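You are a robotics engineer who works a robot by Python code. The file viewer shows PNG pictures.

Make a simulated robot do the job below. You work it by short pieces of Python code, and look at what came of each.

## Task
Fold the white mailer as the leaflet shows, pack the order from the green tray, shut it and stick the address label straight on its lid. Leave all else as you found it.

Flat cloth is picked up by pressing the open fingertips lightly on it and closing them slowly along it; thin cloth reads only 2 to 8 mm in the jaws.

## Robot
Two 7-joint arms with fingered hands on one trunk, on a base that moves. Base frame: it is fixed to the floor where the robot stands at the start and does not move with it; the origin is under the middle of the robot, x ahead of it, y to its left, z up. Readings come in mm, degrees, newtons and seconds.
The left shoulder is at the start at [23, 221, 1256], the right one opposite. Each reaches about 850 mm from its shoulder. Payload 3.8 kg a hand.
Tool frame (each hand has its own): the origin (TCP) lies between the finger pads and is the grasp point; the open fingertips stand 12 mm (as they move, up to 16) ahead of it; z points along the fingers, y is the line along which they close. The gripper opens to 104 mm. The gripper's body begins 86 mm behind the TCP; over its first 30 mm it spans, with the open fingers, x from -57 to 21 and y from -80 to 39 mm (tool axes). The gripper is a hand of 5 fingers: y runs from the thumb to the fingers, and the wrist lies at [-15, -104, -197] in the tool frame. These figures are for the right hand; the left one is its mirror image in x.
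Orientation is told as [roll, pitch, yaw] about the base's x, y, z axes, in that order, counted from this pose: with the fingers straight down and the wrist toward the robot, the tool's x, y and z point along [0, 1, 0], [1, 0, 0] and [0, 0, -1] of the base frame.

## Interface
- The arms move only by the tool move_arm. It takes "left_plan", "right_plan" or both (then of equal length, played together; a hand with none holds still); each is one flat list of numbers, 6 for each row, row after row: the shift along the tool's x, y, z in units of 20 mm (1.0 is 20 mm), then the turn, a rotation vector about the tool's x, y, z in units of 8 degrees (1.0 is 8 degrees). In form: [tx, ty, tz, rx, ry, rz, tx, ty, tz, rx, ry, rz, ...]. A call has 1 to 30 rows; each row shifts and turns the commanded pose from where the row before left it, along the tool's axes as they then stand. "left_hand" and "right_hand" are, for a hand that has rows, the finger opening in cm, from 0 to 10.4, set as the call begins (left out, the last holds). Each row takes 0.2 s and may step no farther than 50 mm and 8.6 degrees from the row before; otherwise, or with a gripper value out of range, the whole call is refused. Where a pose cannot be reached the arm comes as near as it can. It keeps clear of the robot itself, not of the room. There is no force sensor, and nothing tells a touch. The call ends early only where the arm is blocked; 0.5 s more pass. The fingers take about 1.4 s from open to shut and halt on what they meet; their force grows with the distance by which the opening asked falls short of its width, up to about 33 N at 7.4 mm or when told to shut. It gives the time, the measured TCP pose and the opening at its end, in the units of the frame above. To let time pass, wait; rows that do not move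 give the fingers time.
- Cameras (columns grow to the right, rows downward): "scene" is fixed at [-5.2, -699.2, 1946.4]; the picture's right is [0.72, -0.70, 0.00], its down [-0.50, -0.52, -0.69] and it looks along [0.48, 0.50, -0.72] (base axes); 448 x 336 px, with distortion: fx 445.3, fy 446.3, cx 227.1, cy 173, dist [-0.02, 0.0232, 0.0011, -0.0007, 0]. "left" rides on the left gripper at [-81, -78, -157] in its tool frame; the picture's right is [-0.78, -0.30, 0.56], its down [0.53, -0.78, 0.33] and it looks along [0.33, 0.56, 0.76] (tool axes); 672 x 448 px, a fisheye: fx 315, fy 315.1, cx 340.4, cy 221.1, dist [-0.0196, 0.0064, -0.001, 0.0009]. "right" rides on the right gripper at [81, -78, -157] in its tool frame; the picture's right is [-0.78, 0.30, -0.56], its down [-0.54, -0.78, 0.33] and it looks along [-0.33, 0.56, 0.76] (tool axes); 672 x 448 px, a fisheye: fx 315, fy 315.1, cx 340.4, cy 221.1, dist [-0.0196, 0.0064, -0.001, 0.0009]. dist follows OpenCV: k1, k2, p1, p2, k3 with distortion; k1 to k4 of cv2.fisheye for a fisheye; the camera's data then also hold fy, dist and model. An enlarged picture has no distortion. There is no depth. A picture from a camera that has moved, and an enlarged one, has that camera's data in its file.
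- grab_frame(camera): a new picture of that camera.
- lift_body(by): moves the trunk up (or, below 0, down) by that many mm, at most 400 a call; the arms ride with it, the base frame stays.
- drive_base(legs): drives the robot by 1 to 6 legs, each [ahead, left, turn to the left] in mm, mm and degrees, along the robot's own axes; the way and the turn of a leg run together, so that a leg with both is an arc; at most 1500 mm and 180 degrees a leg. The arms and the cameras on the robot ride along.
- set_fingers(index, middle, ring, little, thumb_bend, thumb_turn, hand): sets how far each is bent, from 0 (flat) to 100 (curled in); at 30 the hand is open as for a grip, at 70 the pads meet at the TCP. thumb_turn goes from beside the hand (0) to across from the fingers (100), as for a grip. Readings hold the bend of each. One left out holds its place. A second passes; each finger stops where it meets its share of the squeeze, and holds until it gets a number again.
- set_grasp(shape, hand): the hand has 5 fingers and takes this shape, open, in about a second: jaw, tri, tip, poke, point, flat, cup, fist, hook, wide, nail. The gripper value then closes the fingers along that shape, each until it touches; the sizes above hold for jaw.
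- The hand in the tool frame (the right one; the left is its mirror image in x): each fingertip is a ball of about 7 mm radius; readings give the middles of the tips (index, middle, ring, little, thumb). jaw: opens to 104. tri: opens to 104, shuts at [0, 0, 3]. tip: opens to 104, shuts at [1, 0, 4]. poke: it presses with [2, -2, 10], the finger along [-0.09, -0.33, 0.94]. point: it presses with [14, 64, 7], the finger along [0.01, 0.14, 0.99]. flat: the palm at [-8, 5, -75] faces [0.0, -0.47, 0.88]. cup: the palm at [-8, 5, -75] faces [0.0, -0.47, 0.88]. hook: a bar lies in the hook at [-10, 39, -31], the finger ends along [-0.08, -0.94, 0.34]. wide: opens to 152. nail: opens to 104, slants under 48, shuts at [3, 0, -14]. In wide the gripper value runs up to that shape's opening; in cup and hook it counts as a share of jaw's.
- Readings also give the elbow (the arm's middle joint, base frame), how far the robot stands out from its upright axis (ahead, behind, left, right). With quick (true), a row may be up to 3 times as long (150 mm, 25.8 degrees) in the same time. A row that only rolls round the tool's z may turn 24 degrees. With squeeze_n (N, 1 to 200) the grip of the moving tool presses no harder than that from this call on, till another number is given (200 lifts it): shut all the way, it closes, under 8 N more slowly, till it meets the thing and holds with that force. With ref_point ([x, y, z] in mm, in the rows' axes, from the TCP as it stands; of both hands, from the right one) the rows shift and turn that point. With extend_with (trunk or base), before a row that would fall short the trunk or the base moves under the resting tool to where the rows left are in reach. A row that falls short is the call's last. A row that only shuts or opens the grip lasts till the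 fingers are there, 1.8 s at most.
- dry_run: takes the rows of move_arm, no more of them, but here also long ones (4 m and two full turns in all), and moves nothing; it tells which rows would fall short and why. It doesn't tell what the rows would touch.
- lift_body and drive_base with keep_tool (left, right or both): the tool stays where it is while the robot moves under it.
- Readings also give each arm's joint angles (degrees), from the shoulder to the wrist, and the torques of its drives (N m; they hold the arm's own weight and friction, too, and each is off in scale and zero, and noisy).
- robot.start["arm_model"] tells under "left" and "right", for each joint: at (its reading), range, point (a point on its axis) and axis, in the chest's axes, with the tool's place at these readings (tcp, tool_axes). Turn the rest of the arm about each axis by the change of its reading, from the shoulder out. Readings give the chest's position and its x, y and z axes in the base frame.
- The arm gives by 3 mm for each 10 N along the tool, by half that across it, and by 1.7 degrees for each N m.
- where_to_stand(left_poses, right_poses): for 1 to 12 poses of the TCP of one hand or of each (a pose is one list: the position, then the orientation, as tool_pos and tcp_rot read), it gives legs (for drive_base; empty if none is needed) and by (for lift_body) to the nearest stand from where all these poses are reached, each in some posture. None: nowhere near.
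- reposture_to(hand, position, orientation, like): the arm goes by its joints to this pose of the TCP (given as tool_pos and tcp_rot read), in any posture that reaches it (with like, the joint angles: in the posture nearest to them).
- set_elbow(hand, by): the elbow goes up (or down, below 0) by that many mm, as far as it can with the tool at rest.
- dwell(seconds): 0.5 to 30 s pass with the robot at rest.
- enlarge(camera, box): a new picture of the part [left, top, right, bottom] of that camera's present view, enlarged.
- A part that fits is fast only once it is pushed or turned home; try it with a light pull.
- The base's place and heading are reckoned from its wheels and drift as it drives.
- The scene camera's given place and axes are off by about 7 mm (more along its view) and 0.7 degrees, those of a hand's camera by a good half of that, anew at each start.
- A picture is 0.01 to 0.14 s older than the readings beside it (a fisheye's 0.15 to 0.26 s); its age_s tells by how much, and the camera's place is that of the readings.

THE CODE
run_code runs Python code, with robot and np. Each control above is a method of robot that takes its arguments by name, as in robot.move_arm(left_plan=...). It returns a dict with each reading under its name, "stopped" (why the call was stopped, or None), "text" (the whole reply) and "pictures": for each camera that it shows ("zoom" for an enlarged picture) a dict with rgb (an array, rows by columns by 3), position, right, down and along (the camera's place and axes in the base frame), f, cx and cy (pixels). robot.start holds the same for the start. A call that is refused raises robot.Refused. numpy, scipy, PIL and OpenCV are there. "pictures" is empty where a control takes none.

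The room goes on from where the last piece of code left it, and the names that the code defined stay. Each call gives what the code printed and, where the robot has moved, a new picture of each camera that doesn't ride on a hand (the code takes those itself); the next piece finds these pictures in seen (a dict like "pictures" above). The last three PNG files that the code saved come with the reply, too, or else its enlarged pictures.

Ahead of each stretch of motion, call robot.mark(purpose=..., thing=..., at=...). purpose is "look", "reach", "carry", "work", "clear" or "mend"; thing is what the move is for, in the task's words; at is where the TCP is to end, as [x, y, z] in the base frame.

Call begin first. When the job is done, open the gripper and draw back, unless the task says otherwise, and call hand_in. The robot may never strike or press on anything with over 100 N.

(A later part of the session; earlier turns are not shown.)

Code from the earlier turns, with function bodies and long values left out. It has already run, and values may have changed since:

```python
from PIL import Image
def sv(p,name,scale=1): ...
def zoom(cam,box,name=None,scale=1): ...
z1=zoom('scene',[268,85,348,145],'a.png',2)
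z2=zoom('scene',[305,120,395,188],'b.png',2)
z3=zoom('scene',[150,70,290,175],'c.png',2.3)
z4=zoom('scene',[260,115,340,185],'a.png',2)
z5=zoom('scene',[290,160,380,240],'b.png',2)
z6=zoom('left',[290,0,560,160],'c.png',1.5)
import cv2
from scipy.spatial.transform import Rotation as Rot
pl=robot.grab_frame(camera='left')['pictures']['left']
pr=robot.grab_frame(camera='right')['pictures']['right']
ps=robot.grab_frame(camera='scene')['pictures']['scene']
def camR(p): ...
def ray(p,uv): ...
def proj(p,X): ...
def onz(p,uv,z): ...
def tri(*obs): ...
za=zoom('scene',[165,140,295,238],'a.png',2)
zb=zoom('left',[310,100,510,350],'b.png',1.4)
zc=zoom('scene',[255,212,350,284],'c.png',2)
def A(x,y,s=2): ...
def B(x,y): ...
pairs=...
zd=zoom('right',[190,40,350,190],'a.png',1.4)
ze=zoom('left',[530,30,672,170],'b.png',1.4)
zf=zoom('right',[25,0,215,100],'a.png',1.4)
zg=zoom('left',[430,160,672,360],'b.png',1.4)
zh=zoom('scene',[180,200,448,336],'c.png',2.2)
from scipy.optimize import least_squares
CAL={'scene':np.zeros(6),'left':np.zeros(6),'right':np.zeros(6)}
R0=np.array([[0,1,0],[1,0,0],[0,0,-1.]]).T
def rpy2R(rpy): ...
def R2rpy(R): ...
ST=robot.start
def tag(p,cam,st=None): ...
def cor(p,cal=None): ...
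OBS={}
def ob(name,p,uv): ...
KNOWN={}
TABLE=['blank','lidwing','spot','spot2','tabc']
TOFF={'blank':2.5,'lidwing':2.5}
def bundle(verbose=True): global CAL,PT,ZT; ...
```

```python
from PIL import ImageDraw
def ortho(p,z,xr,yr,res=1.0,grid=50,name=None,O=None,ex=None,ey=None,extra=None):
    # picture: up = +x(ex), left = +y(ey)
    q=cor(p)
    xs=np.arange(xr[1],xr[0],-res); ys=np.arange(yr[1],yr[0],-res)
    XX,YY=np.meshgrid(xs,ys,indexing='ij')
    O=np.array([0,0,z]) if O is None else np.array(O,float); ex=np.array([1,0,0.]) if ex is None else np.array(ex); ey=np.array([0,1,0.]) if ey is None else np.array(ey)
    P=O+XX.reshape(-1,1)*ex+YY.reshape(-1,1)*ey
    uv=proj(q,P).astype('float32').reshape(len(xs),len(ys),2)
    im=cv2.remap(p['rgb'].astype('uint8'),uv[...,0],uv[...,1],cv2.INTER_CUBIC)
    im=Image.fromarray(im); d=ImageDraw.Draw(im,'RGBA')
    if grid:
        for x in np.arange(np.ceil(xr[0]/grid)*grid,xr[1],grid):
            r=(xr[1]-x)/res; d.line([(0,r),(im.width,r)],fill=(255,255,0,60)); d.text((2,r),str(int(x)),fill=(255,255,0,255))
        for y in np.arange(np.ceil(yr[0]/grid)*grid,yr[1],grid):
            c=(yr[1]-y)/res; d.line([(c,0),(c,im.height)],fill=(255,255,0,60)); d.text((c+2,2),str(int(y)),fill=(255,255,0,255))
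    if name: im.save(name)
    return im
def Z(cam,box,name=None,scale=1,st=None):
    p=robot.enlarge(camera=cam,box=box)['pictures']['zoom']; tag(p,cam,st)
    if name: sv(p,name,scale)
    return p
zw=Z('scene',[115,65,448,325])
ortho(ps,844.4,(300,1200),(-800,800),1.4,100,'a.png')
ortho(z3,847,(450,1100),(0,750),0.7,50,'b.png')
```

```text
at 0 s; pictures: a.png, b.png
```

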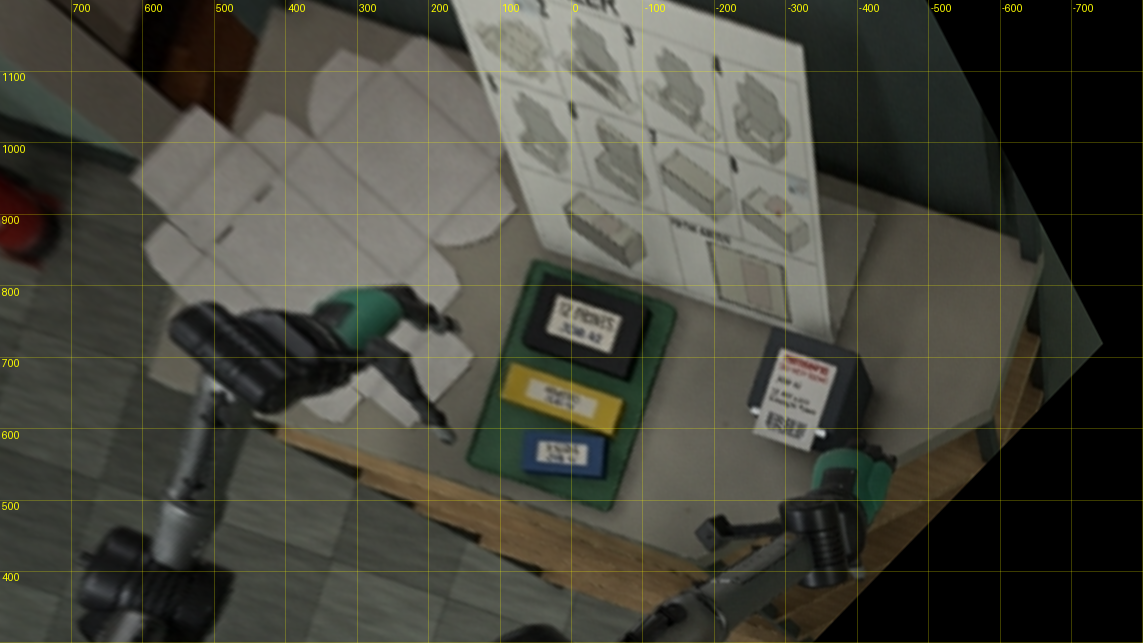

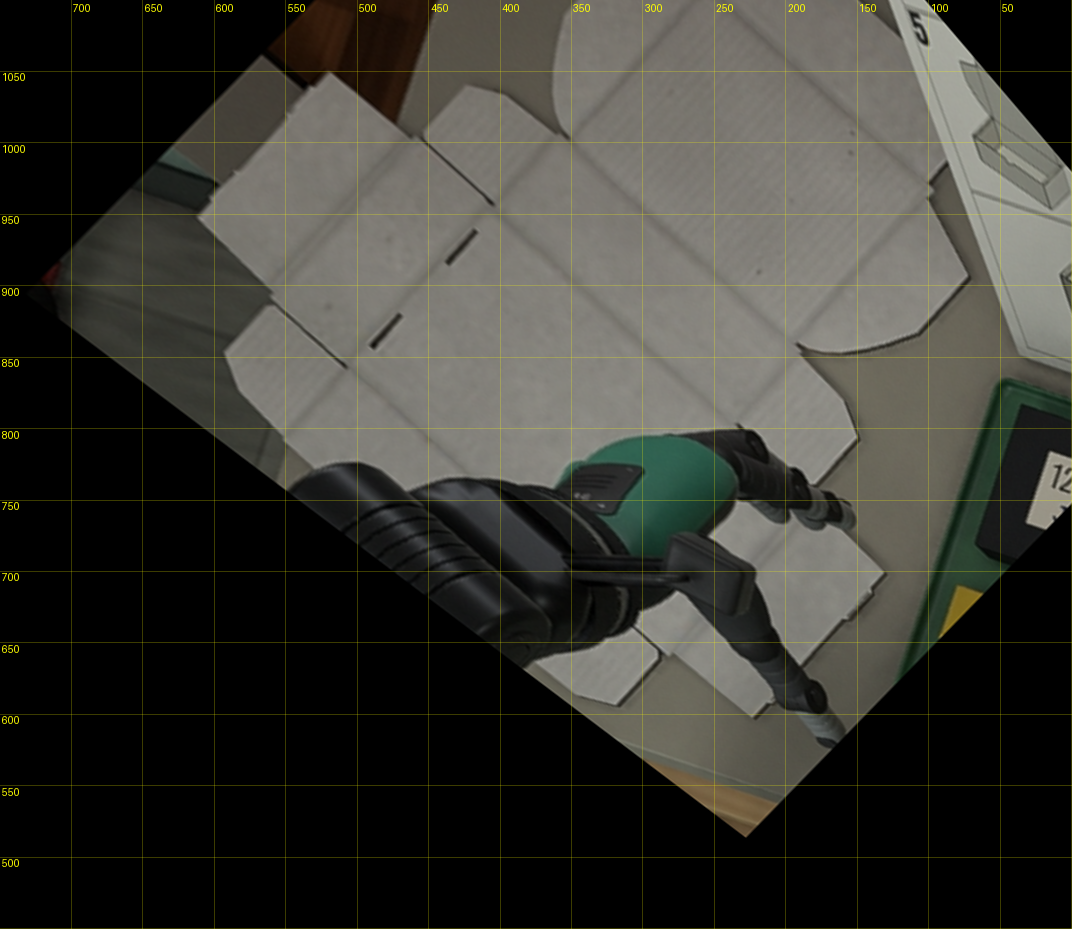

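```python
zb1=Z('scene',[150,70,225,126]); zb2=Z('scene',[150,115,225,171]); zb3=Z('scene',[212,82,287,145])
a=np.radians(-41.8); eu=np.array([np.cos(a),np.sin(a),0]); ev=np.array([-np.sin(a),np.cos(a),0])
O=np.array([820,370,847.])
ims=[np.array(ortho(p,847,(-200,420),(-300,300),0.55,0,O=O,ex=eu,ey=ev)) for p in (z3,zb1,zb2,zb3)]
im=ims[0].copy()
for k in ims[1:]:
    m=cv2.erode((k.sum(2)>0).astype('uint8'),np.ones((7,7)))>0; im[m]=k[m]
def grid(im,xr,yr,res,g):
    im=Image.fromarray(im) if not isinstance(im,Image.Image) else im; d=ImageDraw.Draw(im,'RGBA')
    for x in np.arange(np.ceil(xr[0]/g)*g,xr[1],g):
        r=(xr[1]-x)/res; d.line([(0,r),(im.width,r)],fill=(255,255,0,50)); d.text((2,r),str(int(x)),fill=(255,255,0,255))
    for y in np.arange(np.ceil(yr[0]/g)*g,yr[1],g):
        c=(yr[1]-y)/res; d.line([(c,0),(c,im.height)],fill=(255,255,0,50)); d.text((c+2,2),str(int(y)),fill=(255,255,0,255))
    return im
im=np.clip((im.astype(float)-30)*1.9,0,255).astype('uint8')
grid(im,(-200,420),(-300,300),0.55,50).save('a.png')
sv(zb1,'b.png',2.2)
```

```text
at 0 s; pictures: a.png, b.png
```

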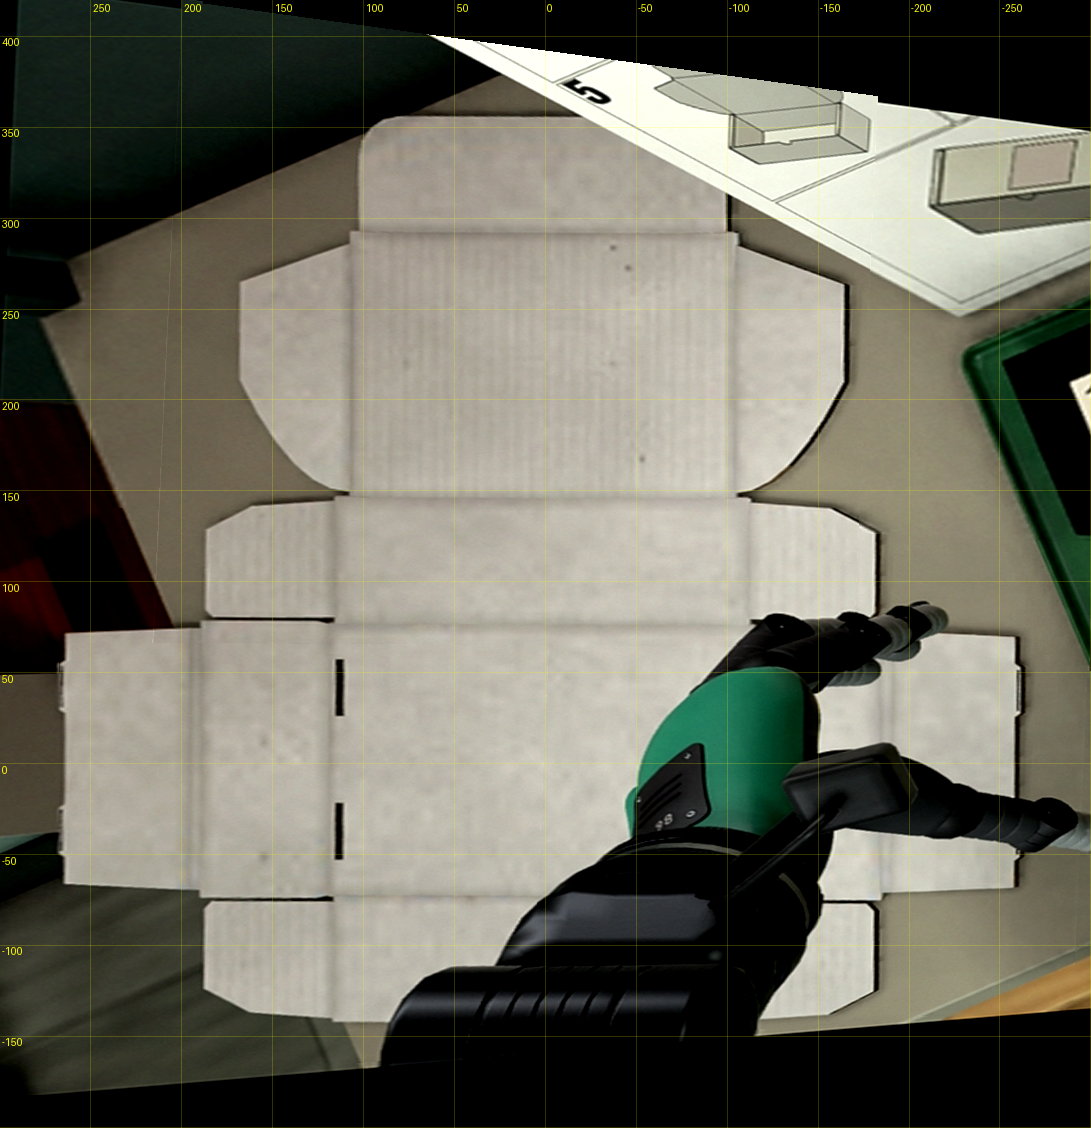

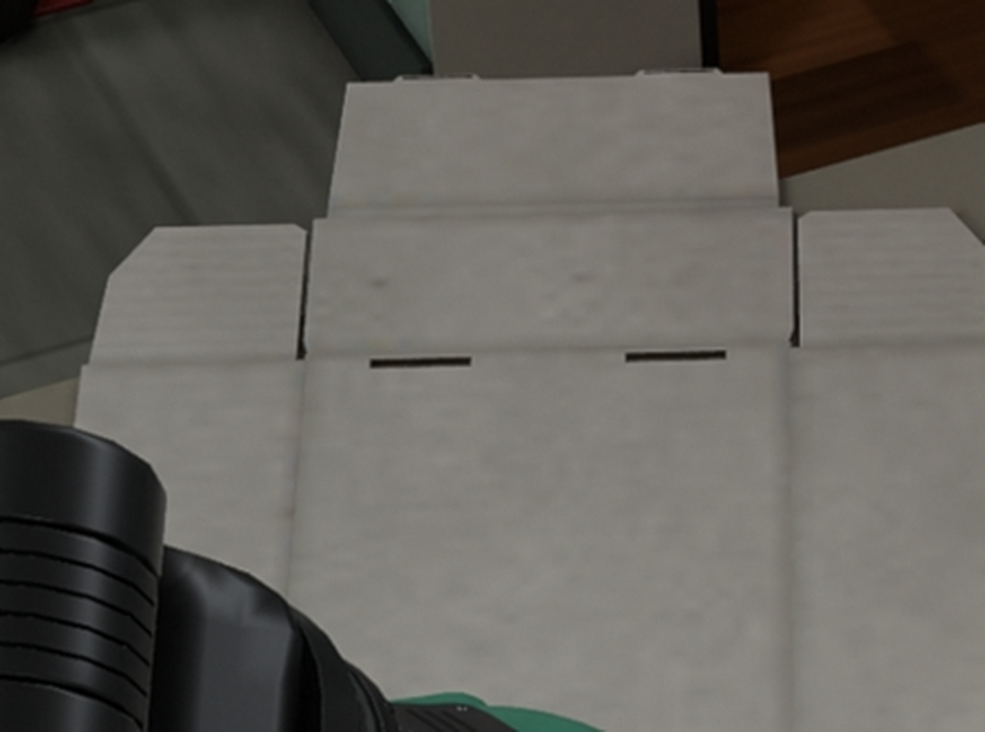

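```python
def OZ(p,uv,z): return onz(cor(p),uv,z)
print('cabinet',OZ(zg,[B(15,780),B(5,830),B(150,938)],0))
print('base outline',OZ(zg,[B(335,465),B(540,403),B(640,425),B(312,505)],100))
zt=Z('scene',[118,85,193,150],'b.png',2)
fl=[np.array(ortho(p,0,(-900,2000),(-900,1900),3.0,0)) for p in (ps,pl,pr)]
out=np.concatenate([np.array(grid(f,(-900,2000),(-900,1900),3.0,250)) for f in fl[:2]],1)
Image.fromarray(out).save('a.png')
```

```text
cabinet [[-292.3 1484.3    0. ]
 [-372.8 1540.1    0. ]
 [-482.6 1084.5    0. ]]
base outline [[ 195.3  225.1  100. ]
 [ 209.6 -185.8  100. ]
 [ 151.8 -289.7  100. ]
 [ 141.8  311.7  100. ]]
at 0 s; pictures: b.png, a.png
```

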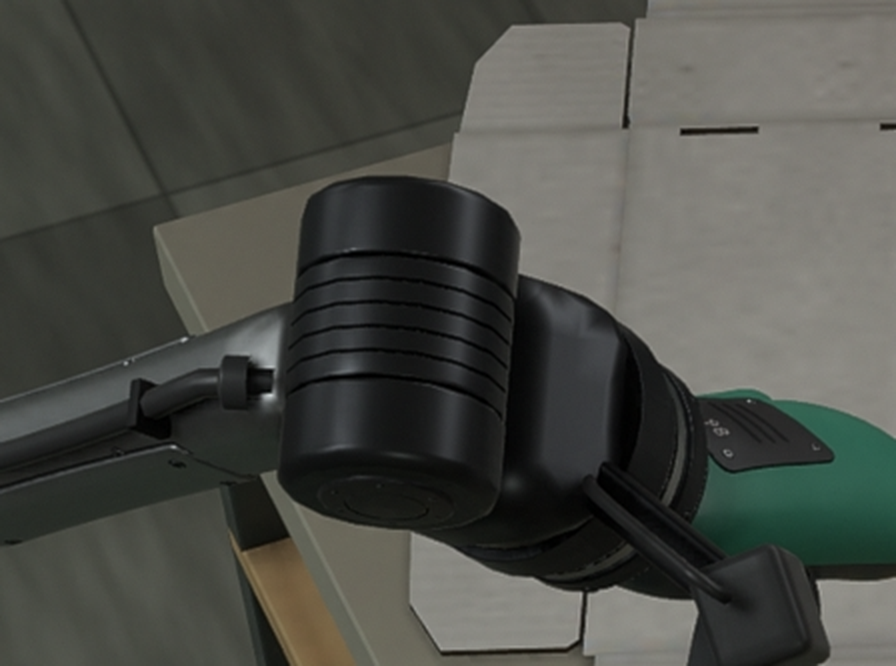

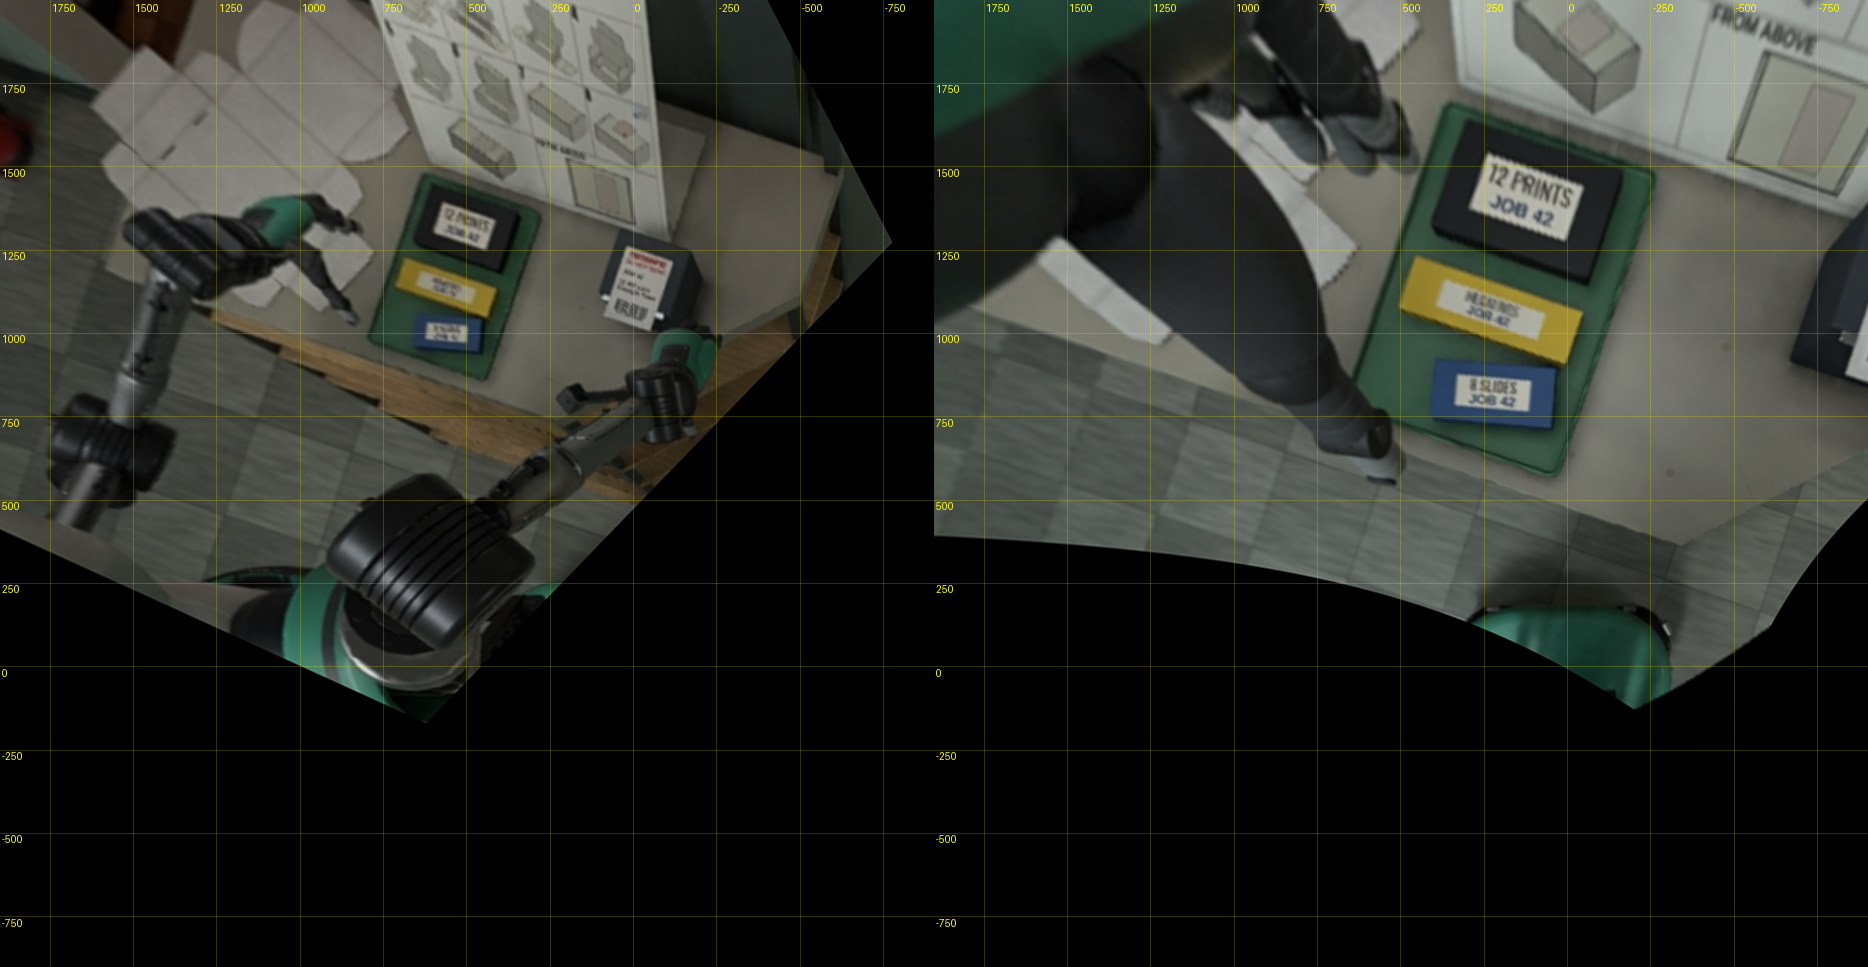

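```python
print('table corner',OZ(zt,[A(154,228),A(452,143),A(369,650)],ZT), OZ(z3,[A(725,22,2.3),A(440,97,2.3)],ZT), PT['tabc'])
AM=robot.start['arm_model']
def rotax(ax,th):
    ax=np.array(ax,float);ax/=np.linalg.norm(ax);K=np.array([[0,-ax[2],ax[1]],[ax[2],0,-ax[0]],[-ax[1],ax[0],0]])
    return np.eye(3)+np.sin(th)*K+(1-np.cos(th))*K@K
def fk(h,q,full=False):
    m=AM[h];R=np.eye(3);t=np.zeros(3);pts=[];axs=[]
    for i in range(7):
        p=np.array(m['point'][i]);a=np.array(m['axis'][i]);pts.append(R@p+t);axs.append(R@a)
        Ri=rotax(a,np.radians(q[i]-m['at'][i]));t=R@(p-Ri@p)+t;R=R@Ri
    P=R@np.array(m['tcp'])+t;Rt=R@np.array(m['tool_axes']).T
    return (P,Rt,np.array(pts),np.array(axs)) if full else (P,Rt)
def chest(st): return np.array(st['chest position'],float),np.array(st['chest axes'],float).T
for h in ('left','right'):
    cp,cR=chest(ST);P,Rt=fk(h,ST[h+'_joint angles']);print(cp+cR@P,R2rpy(cR@Rt))
def ik(h,P,R,cp,cR,q0,wq=0.02,qpref=None,it=60):
    m=AM[h];lo,hi=np.array(m['range']).T;lo=lo+3;hi=hi-3
    Pc=cR.T@(P-cp);Rc=cR.T@R;q=np.clip(np.array(q0,float),lo,hi)
    for k in range(it):
        p,r,pts,axs=fk(h,q,True)
        e=np.r_[(Pc-p)/200,Rot.from_matrix(Rc@r.T).as_rotvec()]
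        J=np.vstack([np.cross(axs,p-pts).T/200,axs.T])
        Ji=J.T@np.linalg.inv(J@J.T+1e-3*np.eye(6))
        dq=Ji@e
        if qpref is not None and k<it-15: dq+=(np.eye(7)-Ji@J)@np.radians(np.array(qpref)-q)*0.15
        n=np.abs(dq).max()
        if n>0.3: dq*=0.3/n
        q=np.clip(q+np.degrees(dq),lo,hi)
        if qpref is None and np.abs(e).max()<1e-4: break
    p,r,pts,axs=fk(h,q,True)
    return q,np.linalg.norm(Pc-p),np.degrees(Rot.from_matrix(Rc@r.T).magnitude()),cp+cR@pts[3]
cp,cR=chest(ST)
for h,s in (('left',1),('right',-1)):
    for pos,rpy in (([400,60*s,900],[0,0,0]),([450,250*s,900],[0,0,-90*s]),([560,250*s,900],[0,0,-70*s]),([200,60*s,850],[0,0,0])):
        q,ep,er,el=ik(h,np.array(pos,float),rpy2R(rpy),cp,cR,[20,40,-30,90,0,0,0],qpref=[20,40,-30,90,0,0,0])
        print(h,pos,rpy,q,round(ep,1),round(er,1),el)
print(robot.where_to_stand(right_poses=[[820,370,900,0,0,-42],[680,480,900,0,0,-18]]))
```

```text
table corner [[674.2 588.4 844.4]
 [789.9 550.3 844.4]
 [590.2 338.9 844.4]] [[1189.6  414.9  844.4]
 [1018.2  477.5  844.4]] [ 416.9 -174.3  843.8]
[ 520.6  -18.  1085.2] [-0.   0.1 -0. ]
[ 384.9 -454.2 1045. ] [-0.  -0.  -0.1]
left [400, 60, 900] [0, 0, 0] [  2.1   7.1 -31.  123.2 -13.3 -87.3  29.7] 0.0 0.0 [ 45.4 242.5 964. ]
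left [450, 250, 900] [0, 0, -90] [ 56.7  61.  -68.5  87.6 -69.8  66.3 103.6] 0.0 0.0 [ 162.7  463.8 1167.8]
left [560, 250, 900] [0, 0, -70] [ 74.5  48.  -88.3  64.6 -60.5  55.4 111.5] 0.0 0.0 [ 229.2  418.7 1189.2]
left [200, 60, 850] [0, 0, 0] [-45.2  11.1 -38.2 140.9 -41.8 -64.5  36.2] 0.0 0.0 [-176.7  260.1 1043.5]
right [400, -60, 900] [0, 0, 0] [  2.1   7.3 -30.9 123.3 -13.1 -87.3  29.7] 0.0 0.0 [  45.2 -242.4  964.1]
right [450, -250, 900] [0, 0, 90] [ 56.6  61.2 -68.3  87.6 -69.7  66.4 103.5] 0.0 0.0 [ 162.2 -463.  1167.8]
right [560, -250, 900] [0, 0, 70] [ 74.3  48.1 -88.   64.6 -60.6  55.6 111.4] 0.0 0.0 [ 228.7 -418.  1188.9]
right [200, -60, 850] [0, 0, 0] [-45.3  11.2 -38.  141.  -41.7 -64.4  36.1] 0.1 0.0 [-177.2 -259.5 1044.1]
{'stopped': None, 'text': 'legs: [[225.0, 375.0, 0.0]]\nby: -300.0', 'legs': [[225.0, 375.0, 0.0]], 'by': -300.0, 'pictures': {}}
at 0 s; pictures: scene
```

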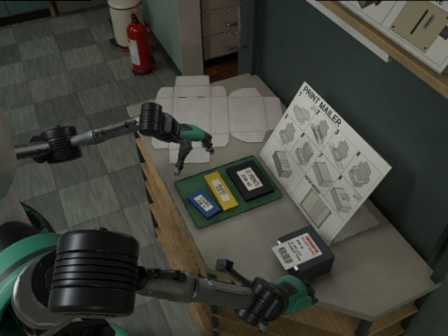

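```python
def Rz(a): return rotax([0,0,1],np.radians(a))
def Ry(a): return rotax([0,1,0],np.radians(a))
def Rx(a): return rotax([1,0,0],np.radians(a))
def ori(yaw,up=0,roll=0):
    # up>0: hand more upright (flat fingers slope 28+up); roll about the forward axis
    return Rz(yaw)@Rx(roll)@Ry(up)@R0
def fl(h): return np.array([-15. if h=='right' else 15.,106,-19])
D,LAT=425,-10
def test(h,keys,q0):
    q=np.array(q0,float)
    for name,tip,yaw,up in keys:
        R=ori(yaw,up);P=np.array([D+tip[0],LAT+tip[1],847+tip[2]])-R@fl(h)
        q,ep,er,el=ik(h,P,R,cp,cR,q,qpref=np.r_[25,45,-40,q[3:]],it=80)
        print(h[0],name.ljust(10),q,round(ep,1),round(er,1),el)
KL=[('lid0',(205,145,-35),-55,0),('lid1',(165,110,100),-70,0),('lid2',(20,85,120),-85,0),('fw0',(-120,60,-35),-55,0),('fw1',(-60,60,50),-30,0),('ear',(-85,165,35),-20,0),('ear2',(110,170,35),-90,0),('sw0',(0,220,-40),-90,0),('sw1',(0,125,120),-90,0),('sw2',(0,50,60),-90,20),('hold',(25,50,7),-30,30)]
test('left',KL,[20,40,-30,90,0,-60,30]); print()
test('left',KL,[20,40,-30,90,-90,60,100]); print()
test('left',KL,[20,40,-30,90,130,60,-130]); print()
KR=[('press',(195,-105,7),7,10),('hold',(25,-50,7),30,10),('hold2',(25,-50,7),30,30),('ear',(-85,-165,35),20,0),('ear2',(110,-170,35),90,0),('sw00',(-62,-220,-30),20,0),('sw1',(0,-125,120),90,0),('sw2',(0,-50,60),90,20)]
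test('right',KR,[20,40,-30,90,0,-60,30]); print()
test('right',KR,[20,40,-30,90,-90,60,100])
```

```text
l lid0       [ 33.5  24.6 -23.3  62.3  62.3 -62.7 -56.3] 0.0 0.0 [ 184.6  332.6 1038. ]
l lid1       [ 43.5  36.1 -33.1  78.3  76.9 -76.8 -52.2] 0.0 0.0 [ 201.8  380.7 1086.9]
l lid2       [ 30.4  49.5 -30.  105.3  86.  -79.7 -52.6] 0.0 0.0 [ 138.6  434.  1090. ]
l fw0        [-33.2  36.2 -13.8 131.3  36.1 -51.8 -29.1] 0.0 0.0 [ -94.7  388.4 1044.5]
l fw1        [-20.   37.1 -28.2 141.    7.8 -68.6  17.7] 23.7 3.0 [ -46.2  386.7 1023. ]
l ear        [-48.   50.5  -5.2 141.    6.9 -52.6  30.5] 68.2 7.9 [-104.3  445.2 1113.7]
l ear2       [ 41.3  29.2 -20.1  59.1  72.  -91.7 -88.3] 0.0 0.0 [ 206.4  355.5 1070.6]
l sw0        [ 18.2  46.5 -22.5  76.3  87.1 -79.  -92.2] 0.0 0.0 [ 104.9  425.5 1061.6]
l sw1        [ 29.3  55.8 -29.2 103.7  93.6 -80.9 -62.3] 0.0 0.0 [ 124.5  455.1 1110.4]
l sw2        [ 41.8  40.7 -46.5 106.3  67.6 -90.8 -41.6] 0.0 0.0 [ 186.9  396.  1086.7]
l hold       [  28.    23.9  -43.1  111.5   34.3 -104.7   20.7] 0.0 0.0 [ 159.9  321.4 1016.7]

l lid0       [  39.8   33.2  -42.1   62.3 -103.3   54.1  127.4] 0.0 0.0 [ 194.1  364.8 1065.9]
l lid1       [ 46.4  39.2 -39.2  78.3 -98.7  73.4 128.4] 0.0 0.0 [ 203.6  391.8 1100. ]
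l lid2       [ 31.6  50.8 -32.  105.3 -92.8  78.3 127.4] 0.0 0.0 [ 139.6  438.  1096. ]
l fw0        [ -33.1   36.6  -14.   131.3 -143.9   51.6  151.2] 0.0 0.0 [ -93.8  389.8 1045.1]
l fw1        [ -32.    12.1  -17.7  141.  -161.    71.8  169. ] 52.3 13.8 [-117.6  274.1 1003.2]
l ear        [ -49.8   10.7    0.2  141.  -161.    59.8  167.9] 61.7 9.4 [-186.8  276.1 1057.1]
l ear2       [  41.4   29.5  -20.6   59.1 -107.5   91.5   91.8] 0.0 0.0 [ 206.3  356.4 1071.3]
l sw0        [ 18.3  46.6 -22.8  76.3 -92.7  78.9  87.8] 0.0 0.0 [ 105.   426.  1062.1]
l sw1        [ 29.4  55.9 -29.3 103.7 -86.4  80.8 117.7] 0.0 0.0 [ 124.5  455.3 1110.6]
l sw2        [  41.8   40.8  -46.5  106.3 -112.4   90.7  138.4] 0.0 0.0 [ 186.9  396.  1086.7]
l hold       [  13.8    4.2  -25.5  112.3 -161.   112.   169. ] 23.2 16.3 [105.2 230.5 974.5]

l lid0       [ 64.6  41.8 -91.2  62.3 113.6 -35.1 -55. ] 0.0 0.0 [ 231.6  394.3 1144.2]
l lid1       [ 53.8  44.6 -52.8  78.3  90.4 -66.6 -51. ] 0.0 0.0 [ 208.5  409.8 1129.3]
l lid2       [ 34.1  53.1 -35.8 105.3  89.4 -75.9 -52.5] 0.0 0.0 [ 141.6  444.7 1107.1]
l fw0        [-32.9  37.2 -14.3 131.3  36.1 -51.3 -28.2] 0.0 0.0 [ -92.1  392.2 1046.1]
l fw1        [-19.6  37.7 -28.5 141.    7.8 -68.5  18.3] 23.7 3.0 [ -44.2  389.  1024. ]
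l ear        [-48.   51.   -5.3 141.    6.8 -52.5  31. ] 68.3 7.9 [-102.7  446.7 1114.7]
l ear2       [ 41.3  29.2 -20.1  59.1  72.  -91.7 -88.3] 0.0 0.0 [ 206.4  355.5 1070.6]
l sw0        [ 18.2  46.5 -22.5  76.3  87.1 -79.  -92.2] 0.0 0.0 [ 104.9  425.5 1061.6]
l sw1        [ 29.3  55.8 -29.2 103.7  93.6 -80.9 -62.3] 0.0 0.0 [ 124.5  455.1 1110.4]
l sw2        [ 41.8  40.7 -46.5 106.3  67.6 -90.8 -41.6] 0.0 0.0 [ 186.9  396.  1086.7]
l hold       [  28.    23.9  -43.1  111.5   34.3 -104.7   20.7] 0.0 0.0 [ 159.9  321.4 1016.7]

r press      [ 31.7  24.  -39.4  92.8  22.8 -77.6  30.8] 0.0 0.0 [ 175.7 -322.  1027.3]
r hold       [ 17.2  44.5 -46.4 124.6  29.  -73.3  27.1] 0.0 0.0 [  98.5 -409.8 1045. ]
r hold2      [ 32.8  32.4 -48.2 113.1  42.3 -99.8  24.6] 0.0 0.0 [ 169.2 -358.3 1042.5]
r ear        [  4.8  90.4 -60.8 141.   -5.2 -46.5  76.7] 68.5 7.6 [  37.5 -512.7 1232.5]
r ear2       [ 41.9  29.8 -18.2  56.5  71.3 -93.1 -91.2] 0.0 0.0 [ 207.5 -357.7 1074.3]
r sw00       [-38.   -6.7  18.5 131.9  31.7 -63.  -43.9] 0.0 0.0 [-145.9 -195.8 1016.5]
r sw1        [ 22.2  49.2 -16.2 102.3  87.8 -89.8 -65. ] 0.0 0.0 [ 115.1 -436.1 1079.8]
r sw2        [ 38.2  41.9 -41.6 106.8  67.2 -92.5 -44.7] 0.0 0.0 [ 174.6 -400.7 1081.4]

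r press      [  17.5   -0.4  -12.5   96.4 -161.    81.3  169. ] 63.4 23.8 [ 125.2 -212.1  981.2]
r hold       [  -6.3   11.1  -18.1  125.  -161.    85.7  169. ] 26.2 8.5 [   5.8 -267.7  966.7]
r hold2      [  12.8    6.2  -23.1  113.6 -161.   112.   169. ] 19.4 13.6 [ 101.1 -240.3  973.9]
r ear        [ -51.    15.6    5.   141.  -160.1   58.   169. ] 61.5 7.5 [-186.1 -301.3 1065.5]
r ear2       [  42.3   30.7  -20.    56.4 -107.    92.3   89.1] 0.0 0.0 [ 207.4 -360.8 1076.6]
r sw00       [ -38.1   -6.4   18.4  131.9 -148.2   62.9  136.4] 0.0 0.0 [-146.3 -197.5 1016.6]
r sw1        [ 22.2  49.2 -16.3 102.2 -92.1  89.8 115. ] 0.0 0.0 [ 115.2 -436.2 1079.9]
r sw2        [  38.2   41.8  -41.6  106.8 -112.8   92.4  135.3] 0.0 0.0 [ 174.7 -400.7 1081.5]
at 0 s; pictures: none, as the robot has not moved
```

```python
TC=np.array([674.2,588.4,ZT]); TA=-18.6
tt=Rz(TA)@[1,0,0]; ts=Rz(TA)@[0,1,0]
def upd(r):
    global ST
    if 'left_tool_pos' in r: ST={k:v for k,v in r.items() if k!='pictures'}
    return r
def show(hs=('left','right')):
    print('t',ST['t'],'stopped',ST['stopped'],'base',ST['robot x, y, heading'],'chest',ST['chest position'])
    for h in hs:
        print(h,ST[h+'_tool_pos'],ST[h+'_tcp_rot'],'gap',ST[h+'_finger_gap'],'bend',ST[h+'_bend']);print('   q',ST[h+'_joint angles'],'tq',ST[h+'_joint torques']);print('   tips',ST[h+'_fingertips'])
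def leg_to(x,y,hd):
    x0,y0,h0=ST['robot x, y, heading'];d=(Rz(-h0)@[x-x0,y-y0,0])[:2];th=np.radians(hd-h0)
    V=np.eye(2) if abs(th)<1e-4 else np.array([[np.sin(th)/th,-(1-np.cos(th))/th],[(1-np.cos(th))/th,np.sin(th)/th]])
    a=np.linalg.solve(V,d);return [float(a[0]),float(a[1]),float(hd-h0)]
S=TC-420*tt-95*ts
lg=leg_to(S[0],S[1],TA);print(S,lg)
robot.mark(purpose='reach',thing='white mailer',at=[float(x) for x in (S+Rz(TA)@[523,-17,0])[:2]]+[1085.])
r=upd(robot.drive_base(legs=[lg]));show()
def G(cam,name=None,scale=1):
    r=robot.grab_frame(camera=cam); p=tag(r['pictures'][cam],cam)
    if name: sv(p,name,scale)
    return p
l1=G('left','a.png',1.4); r1=G('right','b.png',1.4)
```

```text
[245.8 632.3 844.4] [142.709433388001, 668.2619866822175, -18.6]
t 4.2 stopped None base [257.0, 636.9, -18.6] chest [238.4, 646.9, 1257.2]
left [743.1, 457.2, 1086.0] [0.0, 0.0, -18.8] gap 103.5 bend [30.0, 30.0, 30.0, 30.0, 30.0, 97.0]
   q [61.6, 10.2, -50.9, 97.3, 23.9, -103.0, 53.1] tq [15.78, -1.82, 5.93, 3.04, -0.68, 0.76, 0.02]
   tips [[-5.9, 58.3, 3.0], [11.0, 58.9, 3.4], [28.8, 59.9, 0.3], [43.3, 57.5, -18.7], [-0.6, -58.5, 1.5]]
right [472.0, 85.6, 1045.8] [0.0, 0.0, -18.8] gap 103.7 bend [30.0, 30.0, 30.0, 30.0, 30.0, 97.0]
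   q [-3.7, 146.7, -37.7, 120.9, 41.2, 8.9, 90.8] tq [8.34, 9.44, 1.54, -3.76, 0.11, -0.22, 0.09]
   tips [[6.5, 57.8, 3.3], [-10.9, 59.3, 4.2], [-27.7, 58.2, 0.0], [-43.5, 56.6, -19.1], [-0.7, -58.8, 1.5]]
at 4 s; pictures: scene, a.png, b.png
```

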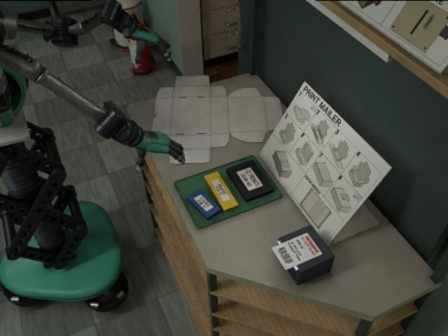

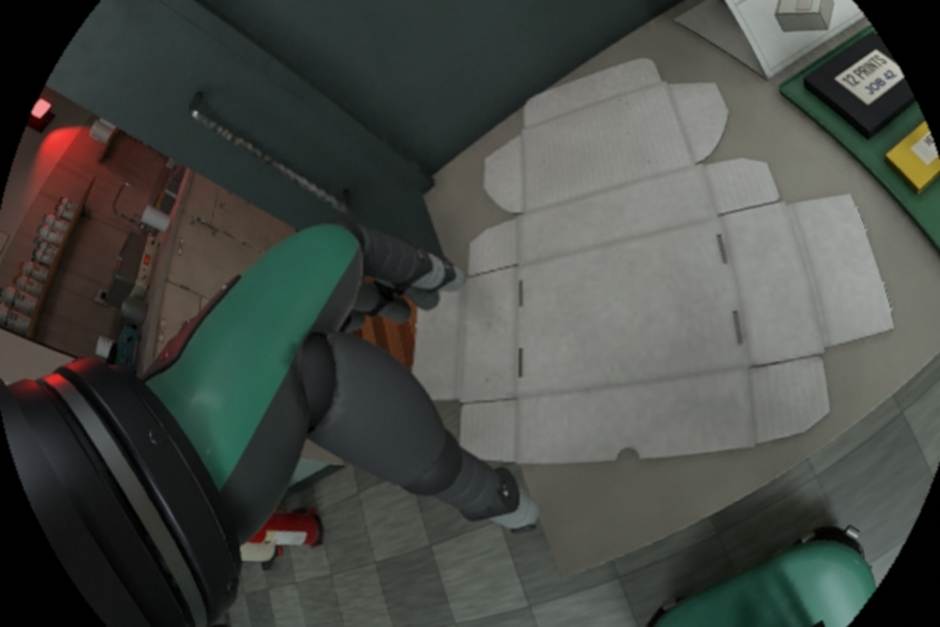

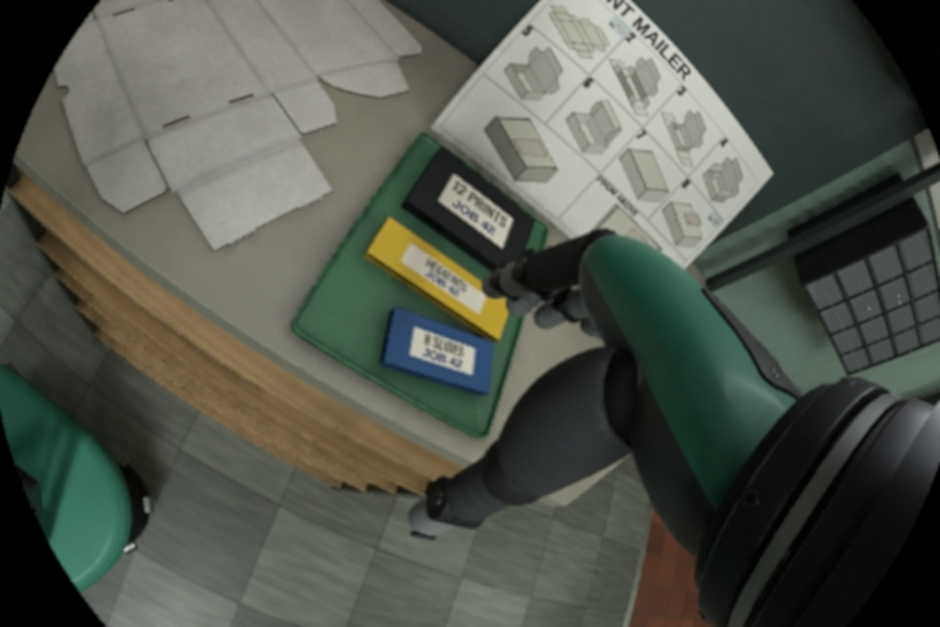

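```python
lz1=Z('left',[290,30,650,345],'a.png',1.6)
rz1=Z('right',[30,0,300,190],'b.png',1.6)
rz2=Z('right',[200,80,400,320],'c.png',1.4)
```

```text
at 4 s; pictures: a.png, b.png, c.png
```

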